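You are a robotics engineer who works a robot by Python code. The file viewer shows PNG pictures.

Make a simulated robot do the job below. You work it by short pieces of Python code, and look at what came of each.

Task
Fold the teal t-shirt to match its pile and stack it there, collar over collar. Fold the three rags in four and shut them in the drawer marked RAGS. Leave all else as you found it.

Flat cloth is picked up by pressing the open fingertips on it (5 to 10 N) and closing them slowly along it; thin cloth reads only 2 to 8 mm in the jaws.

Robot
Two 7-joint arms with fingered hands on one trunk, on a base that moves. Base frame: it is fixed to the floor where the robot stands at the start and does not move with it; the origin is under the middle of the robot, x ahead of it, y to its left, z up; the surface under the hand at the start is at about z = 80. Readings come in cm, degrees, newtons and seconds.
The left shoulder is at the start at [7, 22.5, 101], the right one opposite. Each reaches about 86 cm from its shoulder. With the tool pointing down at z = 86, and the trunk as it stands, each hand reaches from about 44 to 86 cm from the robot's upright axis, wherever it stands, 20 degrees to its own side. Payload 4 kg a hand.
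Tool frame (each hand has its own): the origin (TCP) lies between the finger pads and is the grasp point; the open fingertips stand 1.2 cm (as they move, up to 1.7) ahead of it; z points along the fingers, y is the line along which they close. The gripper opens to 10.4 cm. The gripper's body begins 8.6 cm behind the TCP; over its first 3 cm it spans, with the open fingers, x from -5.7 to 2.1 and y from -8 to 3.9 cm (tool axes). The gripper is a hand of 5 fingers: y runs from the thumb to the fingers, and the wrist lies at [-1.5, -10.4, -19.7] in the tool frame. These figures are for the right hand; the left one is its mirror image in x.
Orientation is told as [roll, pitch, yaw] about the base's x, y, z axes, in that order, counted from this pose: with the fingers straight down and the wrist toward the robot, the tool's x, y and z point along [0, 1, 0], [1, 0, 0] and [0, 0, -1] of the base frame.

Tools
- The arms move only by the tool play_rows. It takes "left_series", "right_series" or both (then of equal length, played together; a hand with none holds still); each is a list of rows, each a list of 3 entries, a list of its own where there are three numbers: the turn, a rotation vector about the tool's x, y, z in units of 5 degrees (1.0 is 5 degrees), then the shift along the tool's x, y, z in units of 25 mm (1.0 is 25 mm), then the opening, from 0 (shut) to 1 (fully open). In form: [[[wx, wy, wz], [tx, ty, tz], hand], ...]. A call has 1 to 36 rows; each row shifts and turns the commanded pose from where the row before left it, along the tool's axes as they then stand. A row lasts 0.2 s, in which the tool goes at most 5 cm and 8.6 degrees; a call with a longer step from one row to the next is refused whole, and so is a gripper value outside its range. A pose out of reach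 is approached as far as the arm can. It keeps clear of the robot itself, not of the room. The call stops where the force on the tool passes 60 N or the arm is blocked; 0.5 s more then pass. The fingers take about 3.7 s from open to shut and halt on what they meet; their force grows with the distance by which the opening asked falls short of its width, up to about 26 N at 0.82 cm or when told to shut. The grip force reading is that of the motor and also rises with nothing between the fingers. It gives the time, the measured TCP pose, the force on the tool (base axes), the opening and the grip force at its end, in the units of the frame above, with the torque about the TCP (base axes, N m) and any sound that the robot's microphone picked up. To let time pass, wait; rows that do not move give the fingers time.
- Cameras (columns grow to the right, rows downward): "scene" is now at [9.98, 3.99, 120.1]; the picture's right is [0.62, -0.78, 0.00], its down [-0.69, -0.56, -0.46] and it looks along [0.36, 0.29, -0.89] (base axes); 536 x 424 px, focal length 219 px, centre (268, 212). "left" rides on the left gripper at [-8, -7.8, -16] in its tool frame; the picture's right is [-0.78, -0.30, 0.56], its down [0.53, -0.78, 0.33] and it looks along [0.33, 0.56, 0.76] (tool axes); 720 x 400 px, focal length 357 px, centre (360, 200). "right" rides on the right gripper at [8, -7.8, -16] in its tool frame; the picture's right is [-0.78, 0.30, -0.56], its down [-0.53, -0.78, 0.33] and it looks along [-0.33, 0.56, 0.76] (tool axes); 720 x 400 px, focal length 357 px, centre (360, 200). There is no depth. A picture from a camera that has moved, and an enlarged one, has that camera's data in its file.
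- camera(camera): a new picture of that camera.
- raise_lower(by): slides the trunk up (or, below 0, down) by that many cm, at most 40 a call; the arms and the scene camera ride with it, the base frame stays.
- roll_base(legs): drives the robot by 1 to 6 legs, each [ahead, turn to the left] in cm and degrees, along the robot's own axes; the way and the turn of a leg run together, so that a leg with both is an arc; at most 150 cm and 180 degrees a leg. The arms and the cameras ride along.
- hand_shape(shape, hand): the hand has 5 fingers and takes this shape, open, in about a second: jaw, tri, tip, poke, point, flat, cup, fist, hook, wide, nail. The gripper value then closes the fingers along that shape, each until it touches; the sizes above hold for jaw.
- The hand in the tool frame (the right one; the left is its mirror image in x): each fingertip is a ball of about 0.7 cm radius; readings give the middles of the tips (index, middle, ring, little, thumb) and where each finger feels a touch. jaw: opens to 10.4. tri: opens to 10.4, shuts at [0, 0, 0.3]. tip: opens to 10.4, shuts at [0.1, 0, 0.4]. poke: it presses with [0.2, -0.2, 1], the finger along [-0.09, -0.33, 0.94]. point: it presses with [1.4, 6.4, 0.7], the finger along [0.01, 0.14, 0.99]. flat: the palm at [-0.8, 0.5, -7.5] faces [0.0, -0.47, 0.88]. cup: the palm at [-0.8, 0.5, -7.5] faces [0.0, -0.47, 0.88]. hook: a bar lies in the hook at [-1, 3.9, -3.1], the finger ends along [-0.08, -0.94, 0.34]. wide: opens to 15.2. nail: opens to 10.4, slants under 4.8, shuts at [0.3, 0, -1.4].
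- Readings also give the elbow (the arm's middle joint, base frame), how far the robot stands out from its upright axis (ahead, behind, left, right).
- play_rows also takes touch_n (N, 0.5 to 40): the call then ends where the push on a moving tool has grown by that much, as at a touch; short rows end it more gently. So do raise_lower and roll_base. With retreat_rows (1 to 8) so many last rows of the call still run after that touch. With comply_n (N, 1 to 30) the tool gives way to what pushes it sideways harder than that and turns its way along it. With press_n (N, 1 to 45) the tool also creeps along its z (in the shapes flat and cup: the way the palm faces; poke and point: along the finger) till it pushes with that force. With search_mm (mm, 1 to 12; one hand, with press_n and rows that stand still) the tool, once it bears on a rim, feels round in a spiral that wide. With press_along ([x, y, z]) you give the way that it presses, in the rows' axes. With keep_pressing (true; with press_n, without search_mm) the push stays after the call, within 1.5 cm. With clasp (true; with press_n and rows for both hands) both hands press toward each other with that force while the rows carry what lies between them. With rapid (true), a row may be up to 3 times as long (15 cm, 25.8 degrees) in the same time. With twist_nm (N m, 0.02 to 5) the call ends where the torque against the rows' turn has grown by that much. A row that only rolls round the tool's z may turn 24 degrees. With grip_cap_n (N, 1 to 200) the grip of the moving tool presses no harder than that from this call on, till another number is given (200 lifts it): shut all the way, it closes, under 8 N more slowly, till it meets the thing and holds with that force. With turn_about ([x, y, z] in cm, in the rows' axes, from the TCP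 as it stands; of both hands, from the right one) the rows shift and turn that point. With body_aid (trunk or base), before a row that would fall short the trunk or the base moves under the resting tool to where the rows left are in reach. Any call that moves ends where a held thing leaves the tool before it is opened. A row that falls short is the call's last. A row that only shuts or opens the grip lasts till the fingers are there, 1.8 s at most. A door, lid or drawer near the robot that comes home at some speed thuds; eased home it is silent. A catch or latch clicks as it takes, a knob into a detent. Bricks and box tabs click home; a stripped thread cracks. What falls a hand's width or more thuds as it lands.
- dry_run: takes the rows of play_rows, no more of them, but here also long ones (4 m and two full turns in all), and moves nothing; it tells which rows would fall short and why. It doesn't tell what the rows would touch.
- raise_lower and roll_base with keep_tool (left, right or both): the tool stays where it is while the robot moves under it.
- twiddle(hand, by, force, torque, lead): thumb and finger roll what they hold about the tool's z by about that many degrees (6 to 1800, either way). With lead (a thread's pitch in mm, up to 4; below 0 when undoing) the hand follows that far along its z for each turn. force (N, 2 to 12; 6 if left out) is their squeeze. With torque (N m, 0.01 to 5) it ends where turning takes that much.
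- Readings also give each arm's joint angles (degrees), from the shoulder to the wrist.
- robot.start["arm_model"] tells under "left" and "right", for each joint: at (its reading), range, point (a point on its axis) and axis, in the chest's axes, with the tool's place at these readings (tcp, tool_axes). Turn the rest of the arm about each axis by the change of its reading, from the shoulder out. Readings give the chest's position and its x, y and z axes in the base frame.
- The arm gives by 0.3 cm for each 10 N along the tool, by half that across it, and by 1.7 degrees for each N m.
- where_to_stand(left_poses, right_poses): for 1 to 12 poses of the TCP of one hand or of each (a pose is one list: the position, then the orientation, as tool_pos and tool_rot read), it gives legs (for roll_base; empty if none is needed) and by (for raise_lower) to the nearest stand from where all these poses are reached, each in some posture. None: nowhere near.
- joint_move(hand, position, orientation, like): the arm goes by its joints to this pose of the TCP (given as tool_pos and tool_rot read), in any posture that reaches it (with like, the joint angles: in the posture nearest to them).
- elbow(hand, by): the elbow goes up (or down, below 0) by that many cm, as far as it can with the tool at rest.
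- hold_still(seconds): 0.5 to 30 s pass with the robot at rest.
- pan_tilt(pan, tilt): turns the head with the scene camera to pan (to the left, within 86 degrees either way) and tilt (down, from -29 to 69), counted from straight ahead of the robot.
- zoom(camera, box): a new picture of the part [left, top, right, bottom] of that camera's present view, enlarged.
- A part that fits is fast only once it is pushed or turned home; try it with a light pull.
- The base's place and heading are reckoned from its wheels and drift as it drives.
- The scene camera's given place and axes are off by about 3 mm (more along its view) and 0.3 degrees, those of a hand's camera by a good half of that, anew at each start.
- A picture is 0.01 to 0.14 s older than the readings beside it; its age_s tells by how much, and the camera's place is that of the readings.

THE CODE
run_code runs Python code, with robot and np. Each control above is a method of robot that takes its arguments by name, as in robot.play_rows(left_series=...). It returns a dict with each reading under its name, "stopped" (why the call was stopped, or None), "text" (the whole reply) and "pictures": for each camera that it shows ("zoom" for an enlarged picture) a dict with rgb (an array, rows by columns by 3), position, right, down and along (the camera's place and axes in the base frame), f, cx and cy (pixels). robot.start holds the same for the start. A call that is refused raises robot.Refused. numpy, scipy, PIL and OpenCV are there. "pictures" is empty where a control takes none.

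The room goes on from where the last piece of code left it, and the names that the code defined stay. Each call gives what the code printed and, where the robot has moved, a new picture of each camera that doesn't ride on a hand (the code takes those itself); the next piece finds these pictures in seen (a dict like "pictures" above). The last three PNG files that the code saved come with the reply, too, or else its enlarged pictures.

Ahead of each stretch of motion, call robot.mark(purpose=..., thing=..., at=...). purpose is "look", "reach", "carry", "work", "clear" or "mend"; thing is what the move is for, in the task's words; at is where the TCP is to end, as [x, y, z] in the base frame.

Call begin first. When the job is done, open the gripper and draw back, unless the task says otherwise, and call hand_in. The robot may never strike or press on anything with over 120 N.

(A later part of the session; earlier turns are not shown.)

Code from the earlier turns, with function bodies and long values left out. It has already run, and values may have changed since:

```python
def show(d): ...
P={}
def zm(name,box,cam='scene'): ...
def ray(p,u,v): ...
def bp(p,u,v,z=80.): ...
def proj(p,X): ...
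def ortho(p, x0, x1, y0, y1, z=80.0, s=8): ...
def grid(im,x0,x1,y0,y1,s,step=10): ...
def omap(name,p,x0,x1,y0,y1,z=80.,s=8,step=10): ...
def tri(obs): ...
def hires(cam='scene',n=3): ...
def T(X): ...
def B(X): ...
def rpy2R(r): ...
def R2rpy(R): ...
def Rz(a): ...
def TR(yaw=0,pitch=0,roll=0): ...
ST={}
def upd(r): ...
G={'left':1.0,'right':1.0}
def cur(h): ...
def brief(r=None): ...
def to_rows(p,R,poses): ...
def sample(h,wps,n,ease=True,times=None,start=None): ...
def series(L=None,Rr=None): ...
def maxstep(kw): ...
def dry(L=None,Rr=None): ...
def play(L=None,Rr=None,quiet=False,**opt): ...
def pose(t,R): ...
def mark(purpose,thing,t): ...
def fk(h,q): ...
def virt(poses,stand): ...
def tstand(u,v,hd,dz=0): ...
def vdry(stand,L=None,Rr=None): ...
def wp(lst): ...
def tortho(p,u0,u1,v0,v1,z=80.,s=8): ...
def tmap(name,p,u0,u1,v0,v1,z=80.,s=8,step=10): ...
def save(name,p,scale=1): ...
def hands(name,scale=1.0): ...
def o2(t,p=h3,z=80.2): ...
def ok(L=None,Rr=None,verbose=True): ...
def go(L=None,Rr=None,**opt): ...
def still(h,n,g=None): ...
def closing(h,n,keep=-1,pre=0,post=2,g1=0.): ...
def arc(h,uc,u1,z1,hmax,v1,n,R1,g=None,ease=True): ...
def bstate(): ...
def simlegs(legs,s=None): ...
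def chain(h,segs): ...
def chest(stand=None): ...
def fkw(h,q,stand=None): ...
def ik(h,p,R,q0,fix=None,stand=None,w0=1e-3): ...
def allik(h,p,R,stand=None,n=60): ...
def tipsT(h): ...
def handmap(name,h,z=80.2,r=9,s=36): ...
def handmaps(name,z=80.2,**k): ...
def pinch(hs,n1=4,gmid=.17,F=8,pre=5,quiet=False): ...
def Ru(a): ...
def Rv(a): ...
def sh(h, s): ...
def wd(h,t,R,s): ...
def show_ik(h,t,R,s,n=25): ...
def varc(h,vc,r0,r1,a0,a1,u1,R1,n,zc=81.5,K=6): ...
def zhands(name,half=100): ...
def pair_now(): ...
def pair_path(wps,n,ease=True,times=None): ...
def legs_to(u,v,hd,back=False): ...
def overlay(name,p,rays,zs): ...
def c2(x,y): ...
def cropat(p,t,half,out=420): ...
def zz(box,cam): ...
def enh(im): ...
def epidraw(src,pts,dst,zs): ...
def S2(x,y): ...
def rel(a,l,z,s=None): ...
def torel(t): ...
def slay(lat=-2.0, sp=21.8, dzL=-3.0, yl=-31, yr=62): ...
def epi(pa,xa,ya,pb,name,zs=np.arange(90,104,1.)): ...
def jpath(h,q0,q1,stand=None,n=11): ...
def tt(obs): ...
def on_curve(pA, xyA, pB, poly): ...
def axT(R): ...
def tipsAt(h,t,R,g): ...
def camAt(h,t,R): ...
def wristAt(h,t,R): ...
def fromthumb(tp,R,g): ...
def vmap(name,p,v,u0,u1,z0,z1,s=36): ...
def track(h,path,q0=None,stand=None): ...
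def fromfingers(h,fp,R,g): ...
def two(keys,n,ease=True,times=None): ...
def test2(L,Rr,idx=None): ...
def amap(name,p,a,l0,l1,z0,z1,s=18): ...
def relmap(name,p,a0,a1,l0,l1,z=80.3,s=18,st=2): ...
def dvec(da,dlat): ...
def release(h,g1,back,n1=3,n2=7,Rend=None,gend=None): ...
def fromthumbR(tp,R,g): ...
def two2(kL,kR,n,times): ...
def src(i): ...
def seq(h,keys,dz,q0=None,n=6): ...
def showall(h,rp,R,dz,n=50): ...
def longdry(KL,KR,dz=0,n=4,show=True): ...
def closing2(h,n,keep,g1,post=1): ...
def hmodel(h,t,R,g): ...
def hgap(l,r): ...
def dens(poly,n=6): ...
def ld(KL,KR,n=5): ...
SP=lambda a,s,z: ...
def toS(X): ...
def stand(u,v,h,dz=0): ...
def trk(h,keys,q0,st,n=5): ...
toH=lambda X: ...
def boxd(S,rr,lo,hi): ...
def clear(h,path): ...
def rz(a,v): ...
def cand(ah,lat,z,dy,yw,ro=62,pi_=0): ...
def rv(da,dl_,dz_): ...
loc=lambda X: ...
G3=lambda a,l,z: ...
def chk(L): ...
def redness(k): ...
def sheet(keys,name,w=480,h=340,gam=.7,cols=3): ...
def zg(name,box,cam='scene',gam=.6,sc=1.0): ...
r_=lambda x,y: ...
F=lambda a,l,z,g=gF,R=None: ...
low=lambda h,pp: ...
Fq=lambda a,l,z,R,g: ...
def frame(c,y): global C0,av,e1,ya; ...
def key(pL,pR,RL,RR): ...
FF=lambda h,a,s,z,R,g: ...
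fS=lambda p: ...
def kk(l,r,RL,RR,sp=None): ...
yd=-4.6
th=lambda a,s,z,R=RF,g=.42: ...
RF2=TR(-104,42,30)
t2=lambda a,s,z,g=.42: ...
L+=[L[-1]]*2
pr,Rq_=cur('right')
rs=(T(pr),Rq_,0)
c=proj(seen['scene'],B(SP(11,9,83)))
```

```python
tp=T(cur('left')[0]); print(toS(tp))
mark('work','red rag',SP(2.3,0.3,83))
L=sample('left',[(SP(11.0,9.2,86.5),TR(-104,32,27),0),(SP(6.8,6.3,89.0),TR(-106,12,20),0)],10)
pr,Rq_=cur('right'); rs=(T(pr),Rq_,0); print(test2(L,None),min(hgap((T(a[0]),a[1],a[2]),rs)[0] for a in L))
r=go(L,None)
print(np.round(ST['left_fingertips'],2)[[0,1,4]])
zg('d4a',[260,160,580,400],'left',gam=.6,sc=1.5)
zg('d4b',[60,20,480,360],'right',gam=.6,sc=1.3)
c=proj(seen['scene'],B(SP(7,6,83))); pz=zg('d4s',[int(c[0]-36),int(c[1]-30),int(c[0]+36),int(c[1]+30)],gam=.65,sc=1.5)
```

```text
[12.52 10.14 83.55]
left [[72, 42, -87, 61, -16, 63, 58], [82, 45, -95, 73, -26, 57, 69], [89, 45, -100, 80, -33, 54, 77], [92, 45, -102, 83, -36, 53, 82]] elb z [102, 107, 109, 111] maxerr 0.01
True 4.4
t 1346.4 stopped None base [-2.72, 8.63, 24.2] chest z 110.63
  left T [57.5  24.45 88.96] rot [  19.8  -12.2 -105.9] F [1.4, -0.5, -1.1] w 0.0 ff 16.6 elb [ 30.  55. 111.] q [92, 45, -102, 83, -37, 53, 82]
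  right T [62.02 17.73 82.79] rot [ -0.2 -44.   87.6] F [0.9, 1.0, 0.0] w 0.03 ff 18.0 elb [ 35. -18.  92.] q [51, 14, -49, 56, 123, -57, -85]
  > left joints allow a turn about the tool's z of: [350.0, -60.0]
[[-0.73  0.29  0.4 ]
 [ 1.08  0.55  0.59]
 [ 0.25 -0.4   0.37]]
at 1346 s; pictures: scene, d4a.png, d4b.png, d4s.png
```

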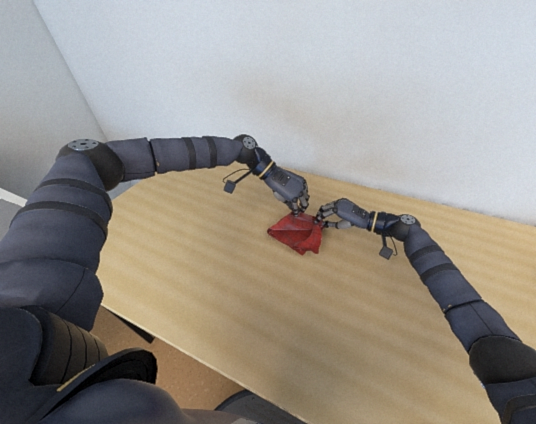

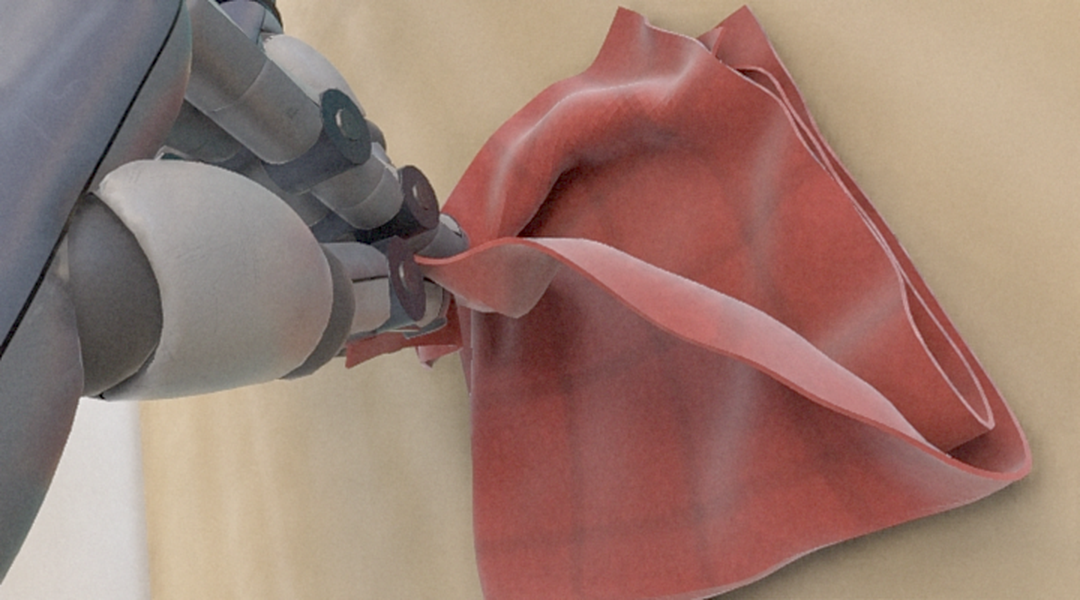

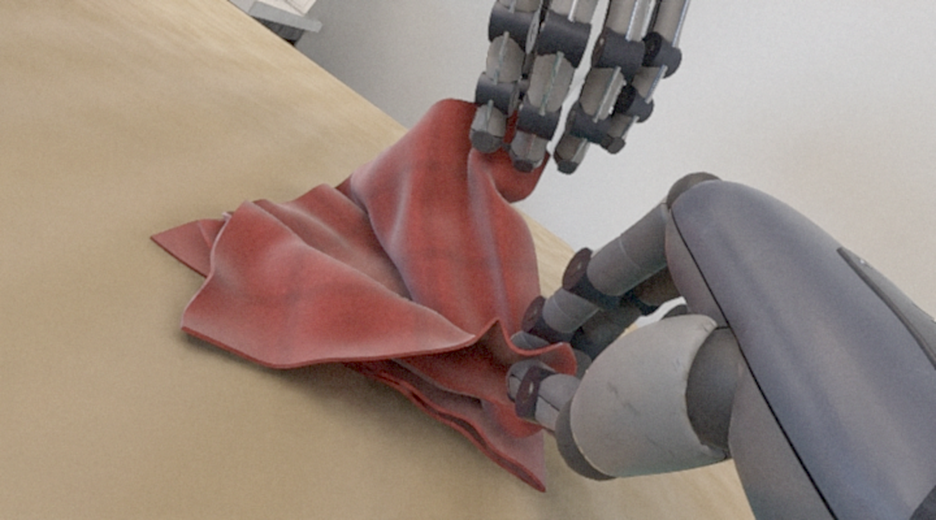

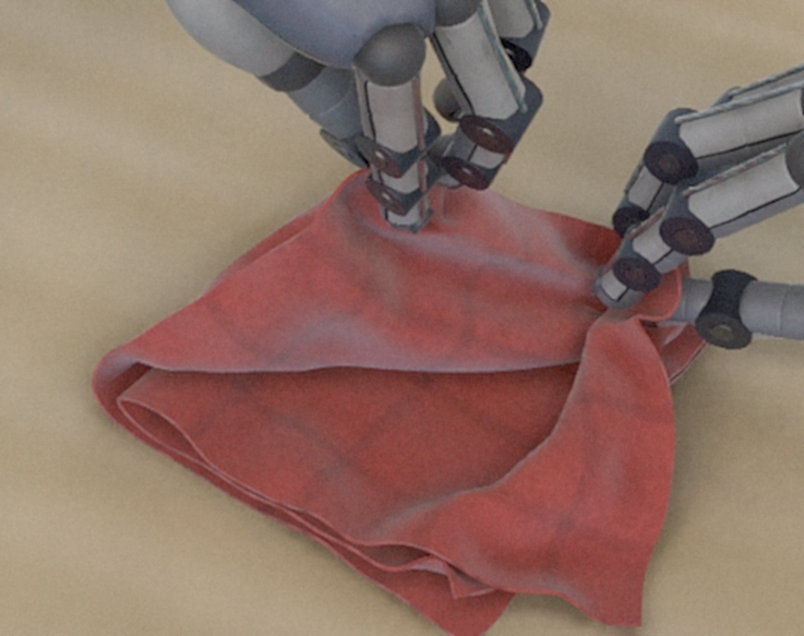

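```python
RE=TR(-138,-20,8)
L=sample('left',[(SP(4.0,2.8,87.0),TR(-122,-6,13),0),(SP(2.6,0.2,83.6),RE,0)],12)
pr,Rq_=cur('right'); rs=(T(pr),Rq_,0); print(test2(L,None),min(hgap((T(a[0]),a[1],a[2]),rs)[0] for a in L),low('left',L))
r=go(L,None)
print(np.round(ST['left_fingertips'],2)[[0,1,4]],[toS(t).round(1).tolist() for t in tipsT('left')])
zg('d5a',[260,130,620,400],'left',gam=.6,sc=1.5)
zg('d5b',[60,20,480,360],'right',gam=.6,sc=1.3)
c=proj(seen['scene'],B(SP(7,5,82))); pz=zg('d5s',[int(c[0]-36),int(c[1]-30),int(c[0]+36),int(c[1]+30)],gam=.65,sc=1.5)
```

```text
left [[97, 40, -106, 84, -44, 57, 85], [100, 32, -111, 85, -50, 61, 87], [101, 25, -115, 87, -57, 62, 87], [102, 23, -116, 87, -59, 62, 87]] elb z [113, 114, 115, 116] maxerr 0.0
True 2.4 82.2
t 1349.2 stopped None base [-2.72, 8.63, 24.2] chest z 110.53
  left T [52.85 18.66 83.68] rot [   8.2   20.2 -137.9] F [-0.8, 1.7, -0.1] w 0.0 ff 17.2 elb [ 36.  45. 116.] q [102, 23, -116, 87, -59, 61, 87]
  right T [62.02 17.71 82.79] rot [ -0.2 -44.   87.6] F [1.8, 1.4, 1.3] w 0.03 ff 17.6 elb [ 35. -18.  91.] q [52, 14, -49, 56, 123, -57, -85]
  > left joints allow a turn about the tool's z of: [290.0, -50.0]
[[-0.73  0.29  0.4 ]
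 [ 1.15  0.65  0.63]
 [ 0.34 -0.35  0.41]] [[2.1, 0.6, 83.1], [3.2, -1.0, 83.0], [4.5, -1.8, 84.0], [5.0, -3.0, 85.3], [3.2, 0.3, 83.5]]
at 1349 s; pictures: scene, d5a.png, d5b.png, d5s.png
```

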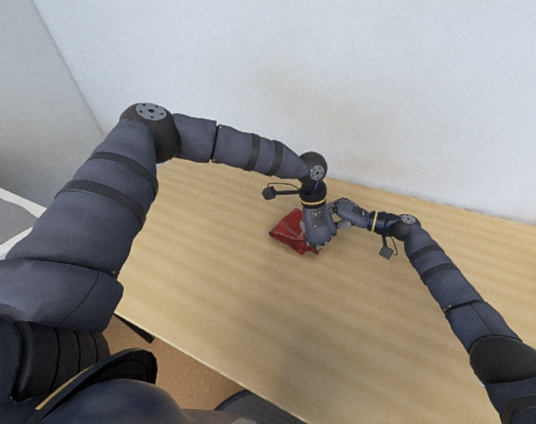

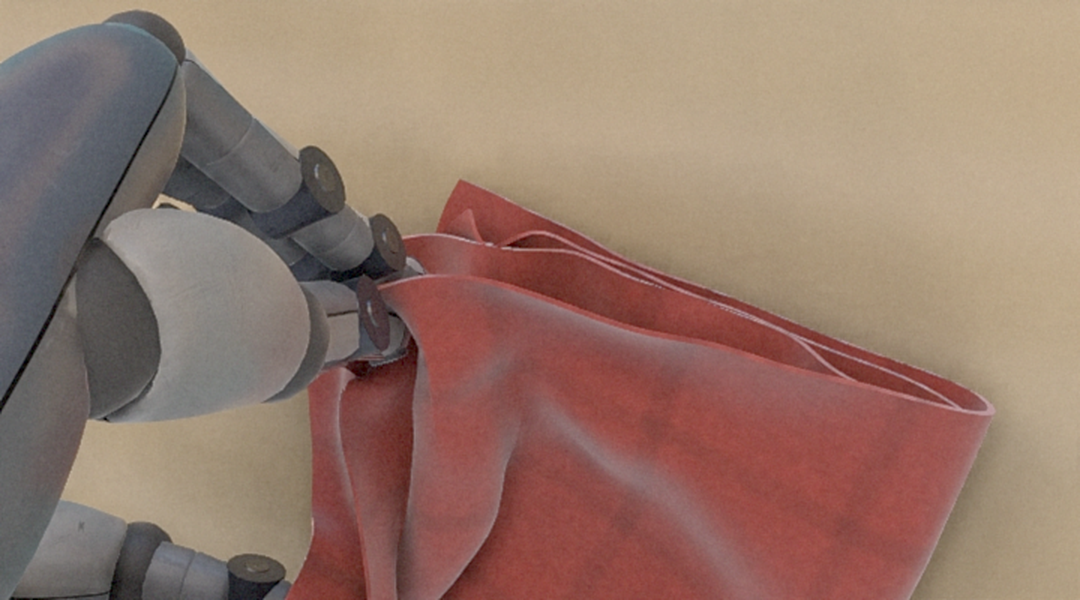

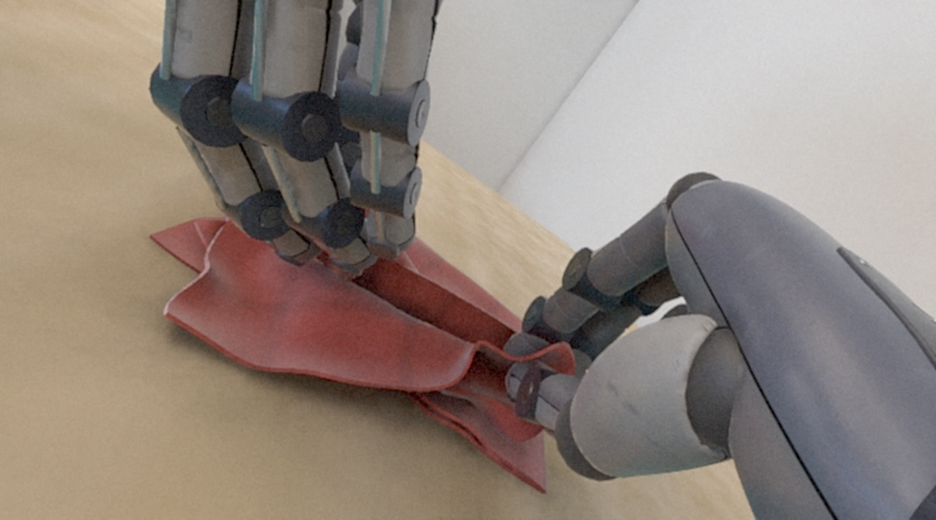

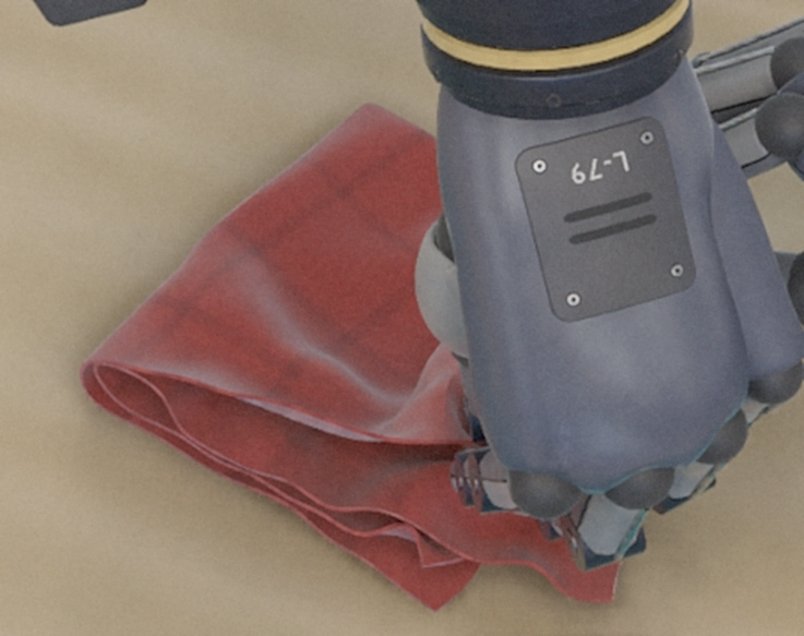

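```python
RS=TR(-110,-7,6); RE2=TR(-134,-22,6)
ft=lambda a,s,z,R,g:(fromthumb(SP(a,s,z),R,g),R,g)
L=chain('left',[([(SP(1.8,0.0,83.1),RE2,0)],3),([ft(2.4,0.6,83.2,RE2,.3)],6),([ft(3.2,0.9,84.0,TR(-122,-12,6),.42),ft(4.2,1.0,84.2,RS,.54)],7)])
pr,Rq_=cur('right'); rs=(T(pr),Rq_,0); print(test2(L,None),min(hgap((T(a[0]),a[1],a[2]),rs)[0] for a in L),low('left',L))
mark('reach','red rag',fromthumb(SP(4.2,1.0,82),RS,.54))
r=go(L,None)
print([toS(t).round(1).tolist() for t in tipsT('left')])
zg('d6a',[260,150,620,400],'left',gam=.6,sc=1.5)
zg('d6b',[60,40,480,360],'right',gam=.6,sc=1.3)
c=proj(seen['scene'],B(SP(7,4,82))); pz=zg('d6s',[int(c[0]-36),int(c[1]-30),int(c[0]+36),int(c[1]+30)],gam=.65,sc=1.5)
```

```text
left [[104, 21, -119, 90, -61, 59, 95], [104, 21, -119, 91, -61, 58, 97], [101, 24, -115, 86, -53, 57, 100], [100, 25, -115, 85, -51, 52, 107]] elb z [116, 116, 115, 114] maxerr 0.0
True 3.0 80.6
t 1353.0 stopped None base [-2.72, 8.63, 24.2] chest z 110.53
  left T [53.21 15.94 83.97] rot [   5.8    7.2 -110.2] F [-1.5, 1.3, -1.1] w 5.51 ff 0.2 elb [ 36.  46. 115.] q [100, 25, -114, 85, -51, 53, 107]
  right T [62.04 17.69 82.78] rot [ -0.2 -44.   87.6] F [1.7, 1.6, 1.3] w 0.03 ff 18.2 elb [ 35. -18.  91.] q [52, 14, -49, 56, 123, -57, -85]
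  > left joints allow a turn about the tool's z of: [300.0, -40.0]
[[1.8, -5.6, 83.0], [3.4, -6.2, 83.3], [4.9, -6.7, 83.9], [6.0, -7.3, 85.2], [4.2, 1.0, 84.1]]
at 1354 s; pictures: scene, d6a.png, d6b.png, d6s.png
```

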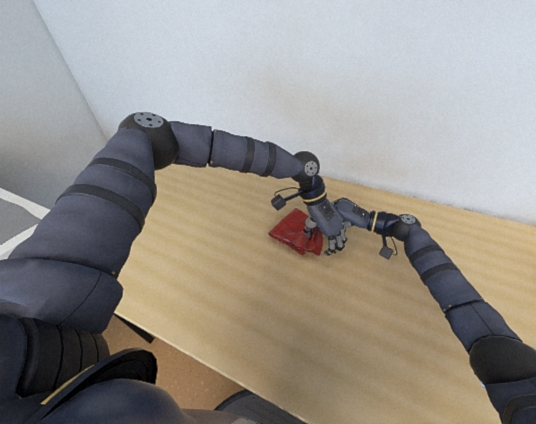

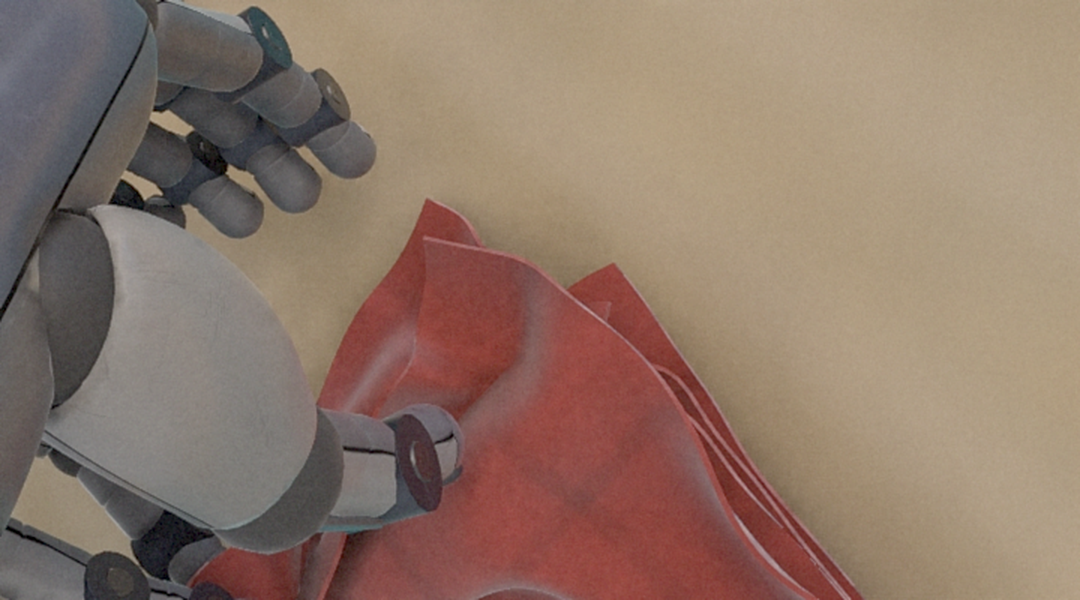

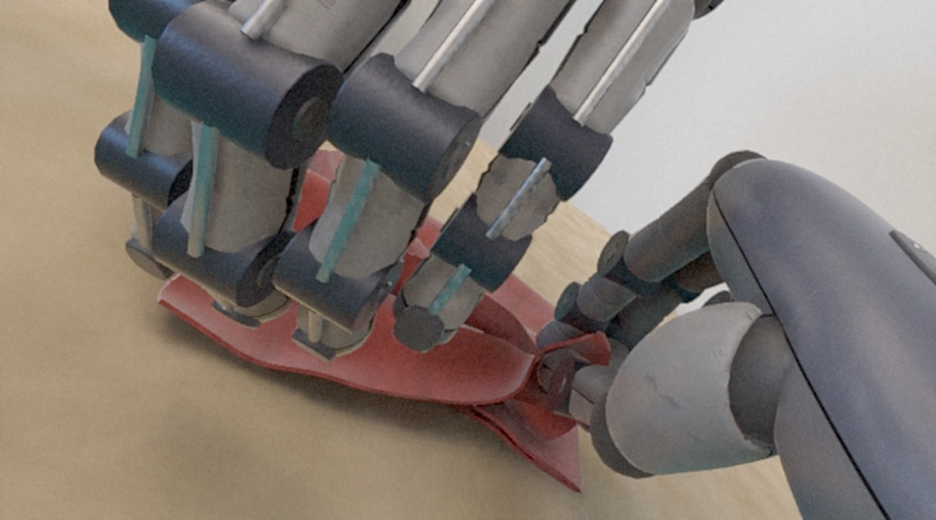

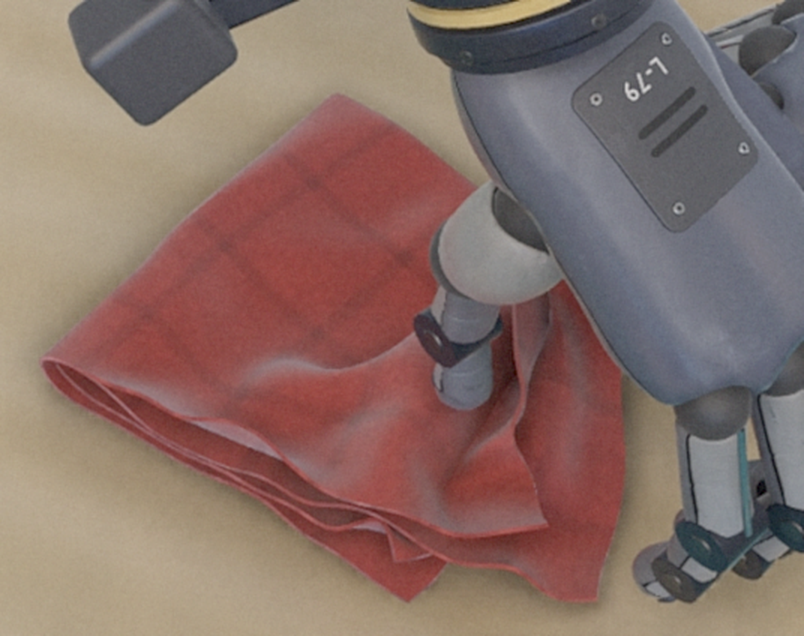

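```python
A_,B_,S_=P['d6a'],P['d6b'],P['d6s']
f=lambda *x: tuple(np.array(x)/1.5)
for nm,o in [('No',[(A_,*f(424,237)),(S_,*f(548,525))]),('Ni',[(A_,*f(427,198)),(S_,*f(598,602)),(B_,158/1.3,303/1.3)]),('NRb',[(A_,*f(613,263)),(S_,*f(408,602))]),('NRt',[(A_,*f(610,302)),(S_,*f(394,562))])]:
    X=tt(o); print(nm,toS(X[0]),np.round(X[1],0).tolist())
eo=np.array([(548,525),(535,480),(515,435),(525,400),(547,340),(550,300)])/1.5
for xy in [(425,280),(418,330),(408,370),(385,400)]:
    o=on_curve(A_,f(*xy),S_,eo); print('outer edge',xy,round(o[0],1),toS(o[1]))
ei=np.array([(598,602),(608,540),(622,490),(626,440),(622,380)])/1.5
for xy in [(400,255),(365,300),(340,350),(322,395)]:
    o=on_curve(A_,f(*xy),S_,ei); print('inner edge',xy,round(o[0],1),toS(o[1]))
ho=np.array([(548,525),(480,535),(430,530),(380,505),(330,485),(280,455),(240,425),(180,410),(100,380)])/1.5
for xy in [(480,250),(530,265),(590,310),(650,365),(700,430)]:
    o=on_curve(A_,f(*xy),S_,ho); print('outer hem',xy,round(o[0],1),toS(o[1]))
for nm,xy,z in [('H',(43,360),80.7),('M',(338,94),80.9),('mid',(190,212),80.9)]: print(nm,toS(T(bp(S_,*f(*xy),z))))
```

```text
No [ 1.65 -2.29 83.22] [[4.0, -1.0], [3.0, -2.0]]
Ni [ 1.71 -4.17 80.65] [[6.0, -3.0], [5.0, 4.0], [14.0, -2.0]]
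NRb [-0.35  0.39 80.33] [[5.0, 0.0], [4.0, -2.0]]
NRt [ 0.18  1.1  81.  ] [[5.0, 0.0], [4.0, -2.0]]
outer edge (425, 280) 0.1 [ 2.29 -1.53 83.6 ]
outer edge (418, 330) 0.2 [ 2.98 -0.74 83.97]
outer edge (408, 370) 0.0 [ 3.88 -0.42 83.72]
outer edge (385, 400) 0.0 [ 4.68 -0.29 83.87]
inner edge (400, 255) 0.5 [ 3.34 -3.54 81.26]
inner edge (365, 300) 0.3 [ 4.78 -3.34 81.54]
inner edge (340, 350) 0.0 [ 6.2  -2.95 81.57]
inner edge (322, 395) 0.2 [ 7.39 -2.49 81.6 ]
outer hem (480, 250) 0.1 [ 1.15 -1.37 82.78]
outer hem (530, 265) 0.4 [ 0.6  -0.35 82.64]
outer hem (590, 310) 0.3 [ 0.3   1.21 82.65]
outer hem (650, 365) 0.2 [ 0.13  2.78 82.89]
outer hem (700, 430) 0.4 [ 0.3   4.15 82.82]
H [ 1.76 12.96 80.7 ]
M [16.17 10.14 80.9 ]
mid [ 9.04 11.89 80.9 ]
at 1354 s; pictures: none, as the robot has not moved
```

```python
RS2=TR(-85,-18,6)
L=chain('left',[([ft(3.3,1.1,84.9,TR(-97,-13,6),.54),ft(3.0,1.1,83.3,RS2,.54)],8),([ft(3.0,0.8,82.5,RS2,.3)],5),([ft(3.0,0.3,82.05,RS2,0)],6)]); L+=[L[-1]]*3
pr,Rq_=cur('right'); rs=(T(pr),Rq_,0); print(test2(L,None),min(hgap((T(a[0]),a[1],a[2]),rs)[0] for a in L),low('left',L))
for i in (7,12,18): print([toS(x).round(1).tolist() for x in tipsAt('left',T(L[i][0]),L[i][1],L[i][2])])
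r=go(L[:13],None)
print([toS(t).round(1).tolist() for t in tipsT('left')])
zg('d7a',[280,180,520,380],'left',gam=.6,sc=1.5)
c=proj(seen['scene'],B(SP(4,0,82))); pz=zg('d7s',[int(c[0]-22),int(c[1]-18),int(c[0]+22),int(c[1]+18)],gam=.65,sc=1.5)
```

```text
left [[108, 20, -125, 90, -59, 42, 136], [109, 17, -130, 91, -61, 39, 145], [110, 19, -130, 91, -61, 39, 144], [110, 19, -130, 92, -62, 39, 144]] elb z [119, 119, 119, 120] maxerr 0.0
True 0.7 80.2
[[3.6, -5.6, 80.9], [5.2, -5.4, 81.1], [6.8, -5.4, 81.6], [8.2, -5.6, 83.2], [3.0, 1.1, 83.3]]
[[3.2, -3.6, 80.9], [4.8, -3.4, 81.0], [6.4, -3.4, 81.6], [7.8, -3.5, 83.1], [3.0, 0.8, 82.5]]
[[2.6, -1.2, 81.4], [4.3, -0.9, 81.6], [6.0, -0.9, 82.1], [7.3, -1.1, 83.7], [3.0, 0.3, 82.0]]
t 1356.8 stopped None base [-2.72, 8.63, 24.2] chest z 110.53
  left T [53.44 16.87 81.95] rot [  6.   17.7 -84.8] F [-1.5, 0.8, 0.4] w 2.27 ff 3.2 elb [ 37.  42. 120.] q [109, 18, -130, 91, -62, 39, 145]
  right T [62.03 17.71 82.78] rot [ -0.2 -44.   87.6] F [1.5, 1.0, 0.6] w 0.03 ff 17.8 elb [ 35. -18.  91.] q [52, 14, -49, 56, 123, -57, -85]
  > left joints allow a turn about the tool's z of: [320.0, -10.0]
[[3.0, -2.8, 81.3], [4.7, -2.9, 81.3], [6.3, -2.6, 81.6], [7.7, -3.0, 83.0], [3.1, -0.9, 82.1]]
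at 1357 s; pictures: scene, d7a.png, d7s.png
```

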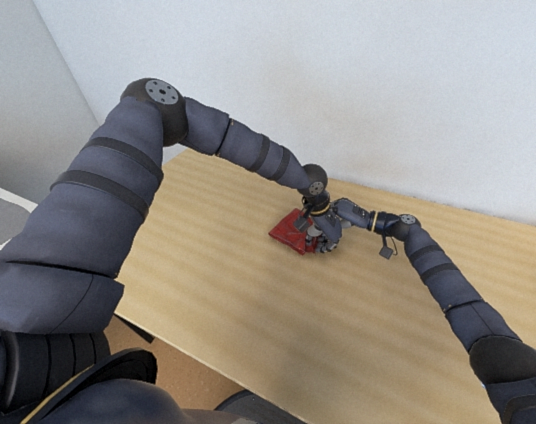

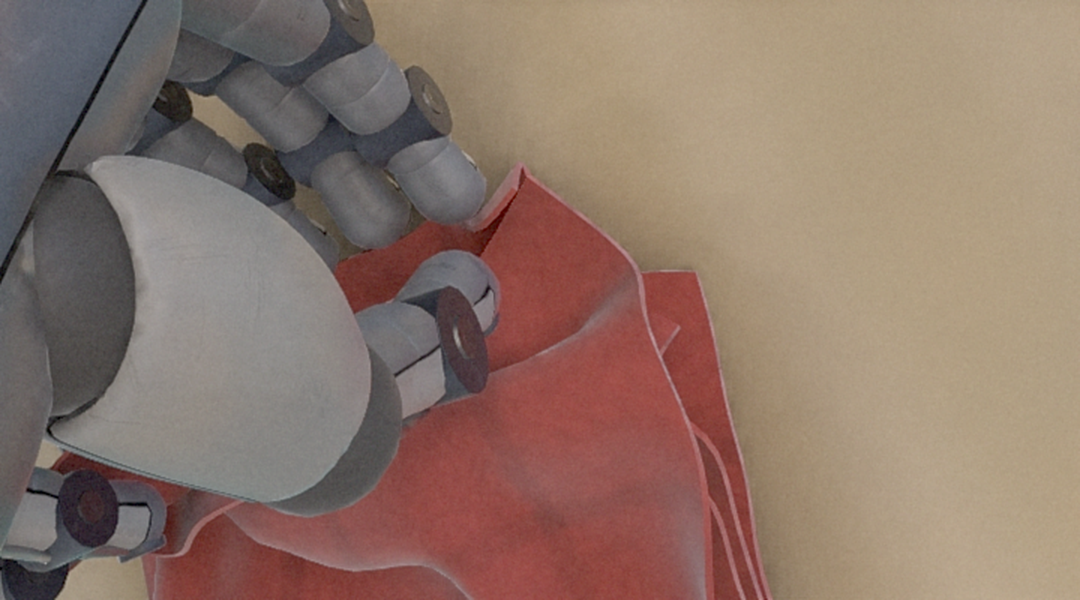

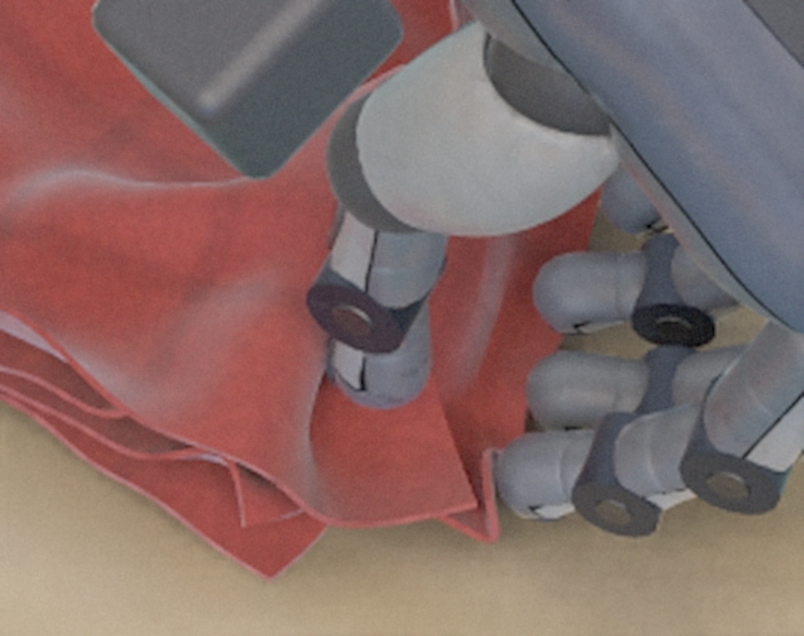

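```python
print([round(x[2],3) for x in L[:14]],G)
print([l for l in r['text'].split('\n') if 'left' in l[:12] or 'stop' in l or 'ended' in l])
zg('d8a',[320,210,470,330],'left',gam=.6,sc=1.5)
zg('d8b',[100,100,400,300],'right',gam=.6,sc=1.4)
```

```text
[np.float64(0.54), np.float64(0.54), np.float64(0.54), np.float64(0.54), np.float64(0.54), np.float64(0.54), np.float64(0.54), np.float64(0.54), np.float64(0.492), np.float64(0.444), np.float64(0.396), np.float64(0.348), np.float64(0.3), np.float64(0.25)] {'left': np.float64(0.3), 'right': np.float64(0.0)}
['left_tool_pos: [43.72, 35.05, 81.95]', 'left_tool_rot: [6.0, 17.7, -63.6]', 'left_force: [-1.5, 0.8, 0.4]', 'left_moment: [-0.05, -0.1, 0.0]', 'left_gripper_width: 2.27', 'left_finger_force: 3.2', 'left_shape: jaw', 'left_fingertips: [[-0.54, 1.39, 0.2], [1.06, 1.71, 0.26], [2.75, 1.63, 0.11], [4.21, 1.79, -1.23], [-0.17, -0.74, 0.02]]', 'left_joint angles: [109.2, 17.9, -129.8, 90.8, -61.5, 38.6, 144.7]', 'left_elbow: [18.8, 52.5, 119.8]', "left joints allow a turn about the tool's z of: [320.0, -10.0]"]
at 1359 s; pictures: d8a.png, d8b.png
```

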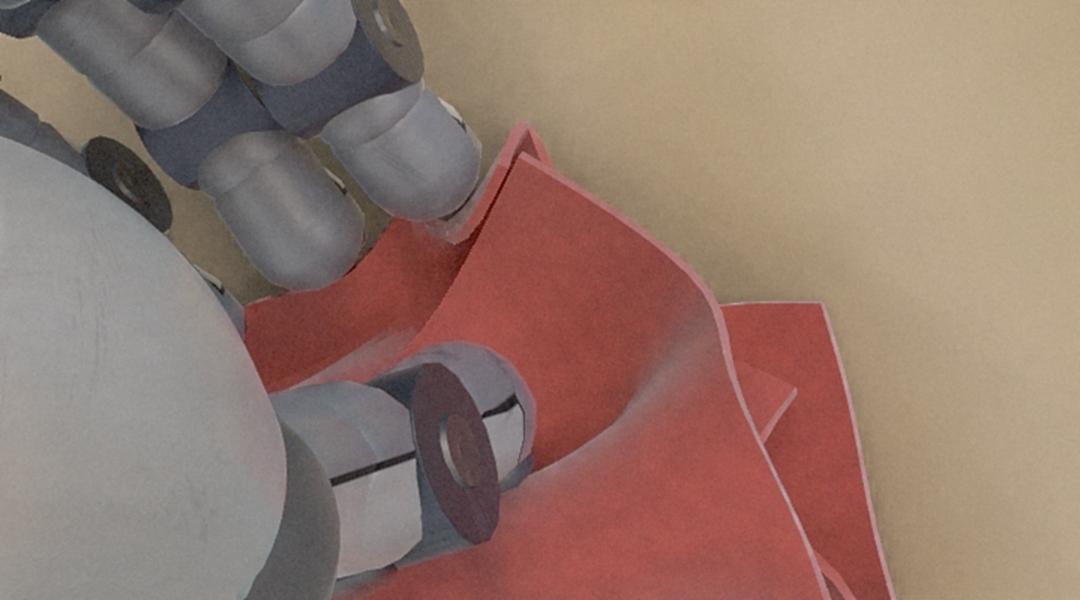

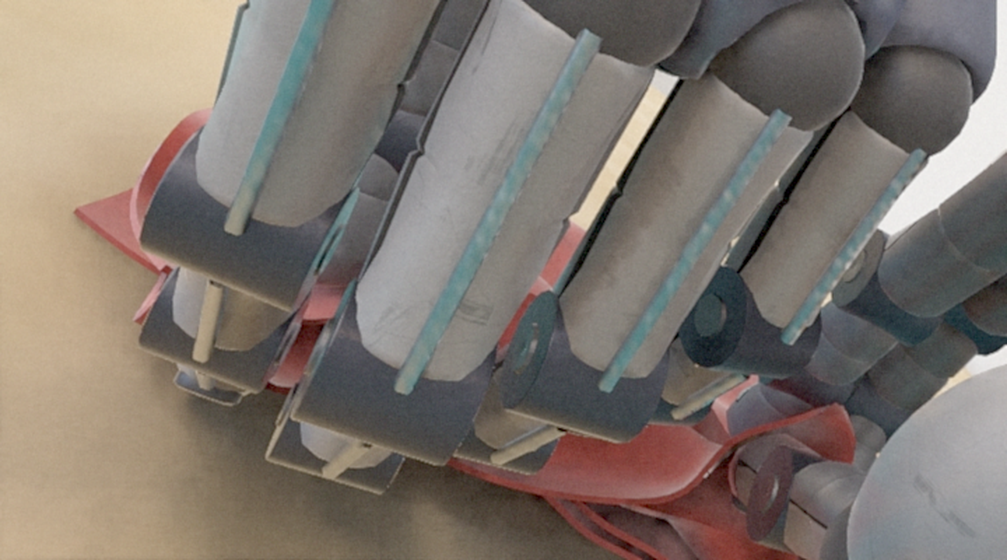

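```python
r=robot.hold_still(seconds=0.5); upd(r); print(ST['left_gripper_width'],[toS(t).round(1).tolist() for t in tipsT('left')])
L=chain('left',[([ft(2.9,0.7,82.0,RS2,.15)],4),([ft(2.8,0.5,81.9,RS2,0)],5)]); L+=[L[-1]]*3
r=go(L,None,grip_cap_n=17)
print(np.round(ST['left_fingertips'],2)[[0,1,4]],[toS(t).round(1).tolist() for t in tipsT('left')])
zg('d9a',[320,210,470,330],'left',gam=.6,sc=1.5)
c=proj(seen['scene'],B(SP(4,0,82))); pz=zg('d9s',[int(c[0]-22),int(c[1]-18),int(c[0]+22),int(c[1]+18)],gam=.65,sc=1.5)
```

```text
1.07 [[3.0, -2.7, 81.2], [4.6, -2.4, 81.4], [6.2, -1.9, 81.9], [7.6, -2.3, 83.3], [3.1, -0.2, 82.0]]
t 1361.8 stopped None base [-2.72, 8.63, 24.2] chest z 110.53
  left T [53.11 18.07 81.86] rot [  5.9  18.1 -84.9] F [0.2, -0.5, -0.2] w 1.02 ff 16.7 elb [ 36.  43. 120.] q [110, 19, -130, 92, -62, 39, 144]
  right T [62.02 17.7  82.79] rot [ -0.2 -44.   87.6] F [1.2, 0.9, 0.6] w 0.03 ff 18.2 elb [ 35. -18.  91.] q [52, 14, -49, 56, 123, -57, -85]
  > left_mean force: [0.28, -0.46, -0.13]
  > right_mean force: [1.19, 0.93, 0.58]
  > left joints allow a turn about the tool's z of: [320.0, -10.0]
[[-0.52  1.03  0.27]
 [ 1.14  0.89  0.23]
 [-0.04 -0.23 -0.06]] [[2.6, -1.3, 81.2], [4.2, -1.0, 81.5], [5.8, -0.7, 81.8], [7.2, -1.1, 83.1], [2.8, -0.2, 82.0]]
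at 1362 s; pictures: scene, d9a.png, d9s.png
```

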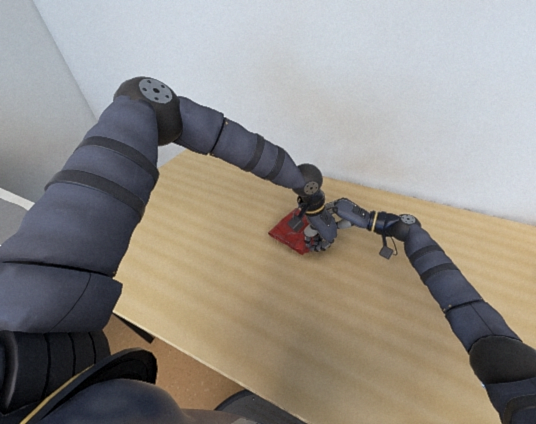

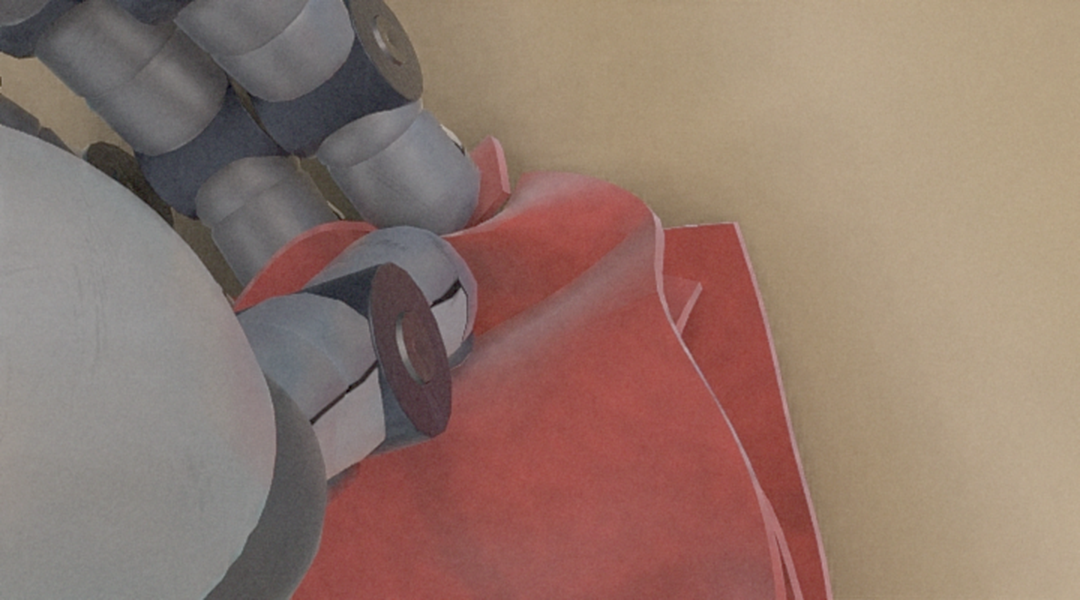

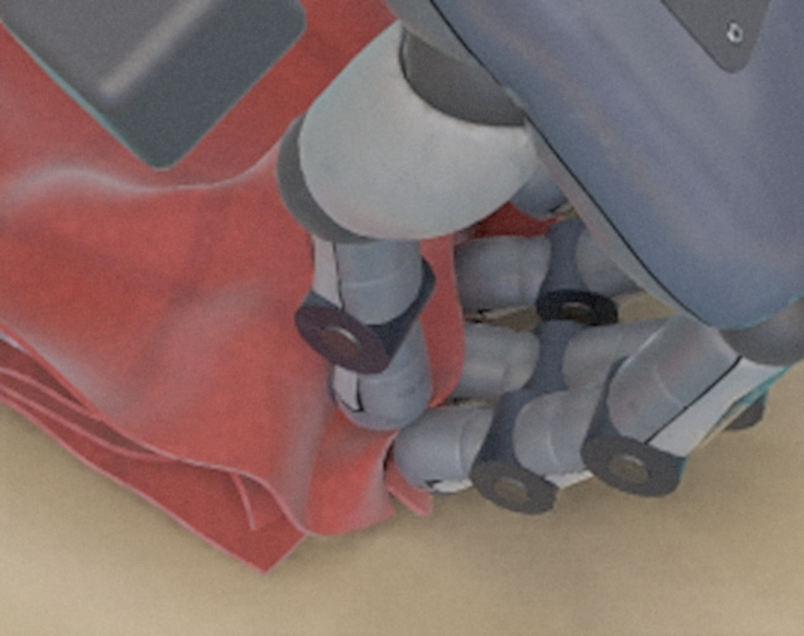

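```python
print(toS(T(cur('left')[0])),toS(T(cur('right')[0])))
mark('work','red rag',SP(11.8,19,91))
keys=[kk((2.7,0.3,84.3),(11.9,0.3,84.8),TR(-87,-14,12),TR(yd+92,43,0),9.2),kk((2.6,2.3,87.0),(11.9,1.8,87.4),TR(-90,-8,18),TR(yd+92,41,0),9.3)]
L,Rr=two(keys,8)
print(test2(L,Rr),min(hgap((T(a[0]),a[1],0),(T(b[0]),b[1],0))[0] for a,b in zip(L,Rr)))
r=go(L,Rr)
print(np.round(ST['left_fingertips'],2)[[0,1,4]])
zg('e1a',[260,150,620,400],'left',gam=.6,sc=1.5)
zg('e1b',[60,60,480,400],'right',gam=.6,sc=1.4)
c=proj(seen['scene'],B(SP(6,5,83))); pz=zg('e1s',[int(c[0]-36),int(c[1]-30),int(c[0]+36),int(c[1]+30)],gam=.65,sc=1.5)
```

```text
[ 2.92 -0.37 81.86] [11.83 -0.02 82.79]
left [[113, 23, -131, 98, -65, 35, 143], [114, 28, -130, 102, -67, 32, 141], [115, 33, -129, 105, -68, 30, 136], [115, 35, -129, 105, -68, 30, 135]] elb z [121, 121, 121, 121] maxerr 0.0
right [[53, 15, -50, 58, 122, -56, -82], [54, 15, -51, 60, 121, -55, -78], [56, 15, -52, 61, 120, -54, -75], [57, 15, -52, 61, 120, -54, -74]] elb z [92, 92, 93, 93] maxerr 0.0
True 1.4
t 1364.4 stopped None base [-2.72, 8.63, 24.2] chest z 110.53
  left T [53.08 20.78 87.07] rot [ 17.7   7.9 -90.1] F [-2.1, 0.7, -1.4] w 1.01 ff 16.7 elb [ 32.  51. 121.] q [115, 35, -128, 105, -67, 30, 134]
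  right T [62.27 19.54 87.36] rot [  0.3 -41.2  87.3] F [1.0, 2.0, -0.1] w 0.03 ff 17.9 elb [ 37. -18.  94.] q [56, 14, -51, 60, 119, -55, -74]
  > left joints allow a turn about the tool's z of: [330.0, -10.0]
  > right joints allow a turn about the tool's z of: [30.0, -40.0]
[[-0.52  1.03  0.27]
 [ 1.14  0.89  0.23]
 [ 0.02 -0.09 -0.09]]
at 1364 s; pictures: scene, e1a.png, e1b.png, e1s.png
```

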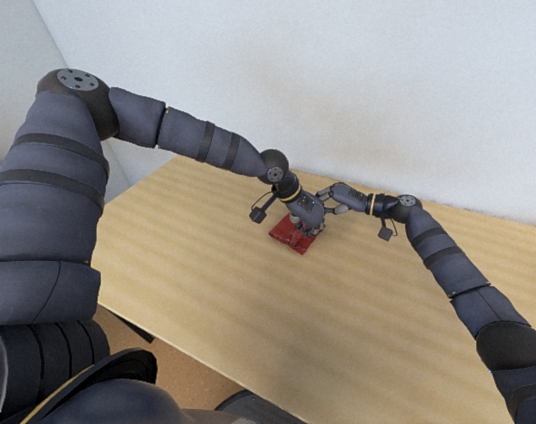

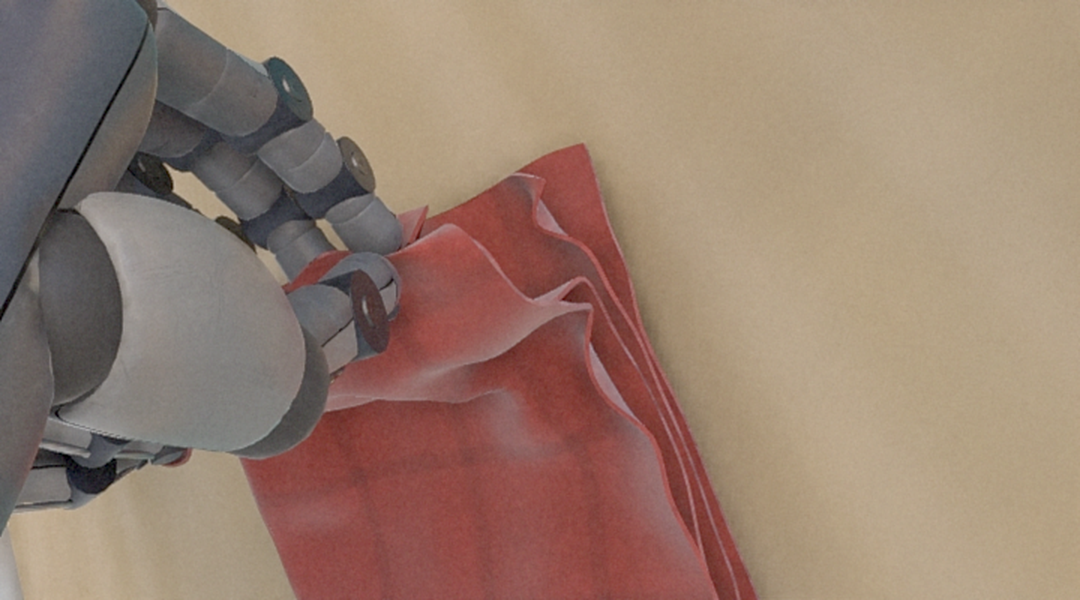

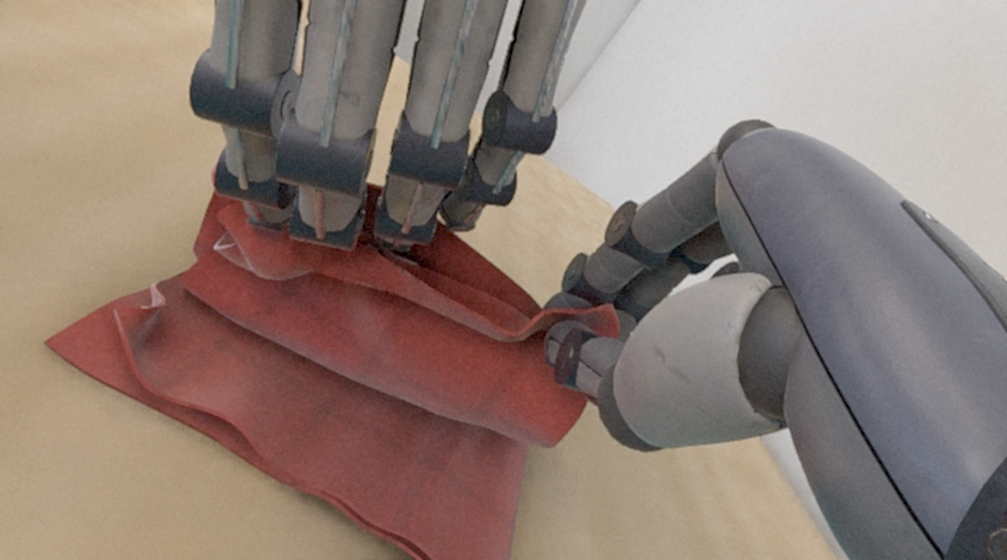

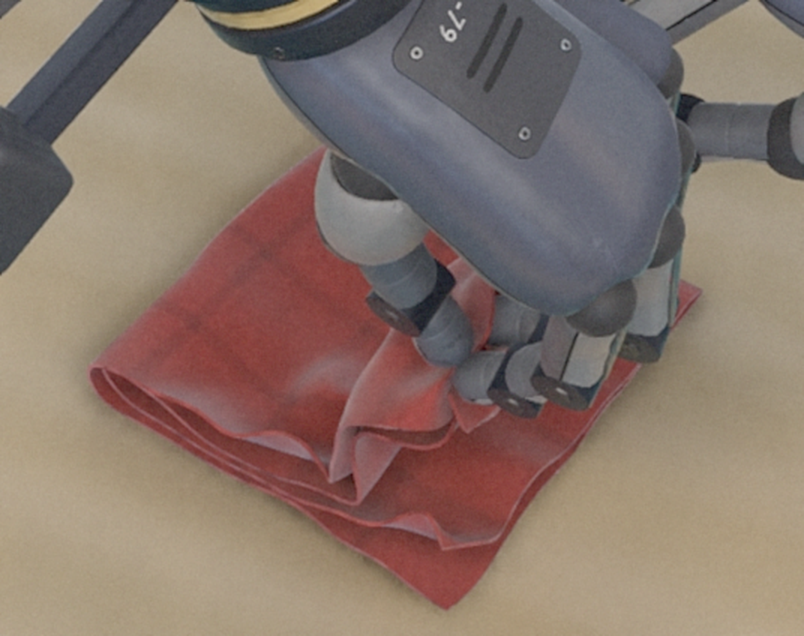

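```python
keys=[kk((2.6,7.0,91.3),(11.9,6.3,92.0),TR(-94,2,22),TR(yd+88,36,0),9.3),
      kk((2.7,14,92.2),(12,13.5,93.3),TR(-99,12,24),TR(yd+82,30,0),9.3),
      kk((2.9,20.5,88.8),(12.2,20.5,89.8),TR(-102,24,24),TR(yd+72,22,0),9.3)]
L,Rr=two(keys,15)
print(test2(L,Rr),[hgap((T(a[0]),a[1],0),(T(b[0]),b[1],0))[0] for a,b in zip(L,Rr)][::2])
r=go(L,Rr)
zg('e2a',[260,80,620,400],'left',gam=.6,sc=1.5)
zg('e2b',[60,100,480,400],'right',gam=.6,sc=1.3)
c=proj(seen['scene'],B(SP(7,11,83))); pz=zg('e2s',[int(c[0]-50),int(c[1]-42),int(c[0]+50),int(c[1]+42)],gam=.65,sc=1.5)
```

```text
left [[112, 47, -121, 106, -59, 35, 118], [102, 60, -109, 99, -42, 46, 90], [91, 63, -102, 84, -26, 60, 68], [86, 62, -101, 77, -20, 66, 61]] elb z [118, 113, 110, 109] maxerr 0.01
right [[62, 13, -56, 64, 113, -49, -62], [71, 6, -65, 61, 103, -41, -45], [77, -6, -74, 49, 92, -36, -27], [78, -12, -77, 41, 89, -34, -22]] elb z [96, 100, 103, 104] maxerr 0.0
True [np.float64(3.5), np.float64(3.5), np.float64(3.7), np.float64(3.8), np.float64(3.9), np.float64(4.0), np.float64(4.2), np.float64(4.1)]
t 1367.9 stopped None base [-2.72, 8.63, 24.2] chest z 110.43
  left T [54.84 38.87 88.82] rot [  24.2  -24.  -102.2] F [1.4, -2.0, 0.3] w 0.55 ff 17.3 elb [ 22.  61. 109.] q [86, 62, -99, 77, -20, 66, 61]
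  right T [63.99 38.13 89.7 ] rot [ -0.3 -22.   67.3] F [0.5, 2.2, 0.4] w 0.03 ff 18.2 elb [ 40.  -3. 106.] q [82, -11, -87, 42, 99, -30, -22]
  > left joints allow a turn about the tool's z of: [340.0, -90.0]
  > right joints allow a turn about the tool's z of: [0.0, 0.0]
at 1368 s; pictures: scene, e2a.png, e2b.png, e2s.png
```

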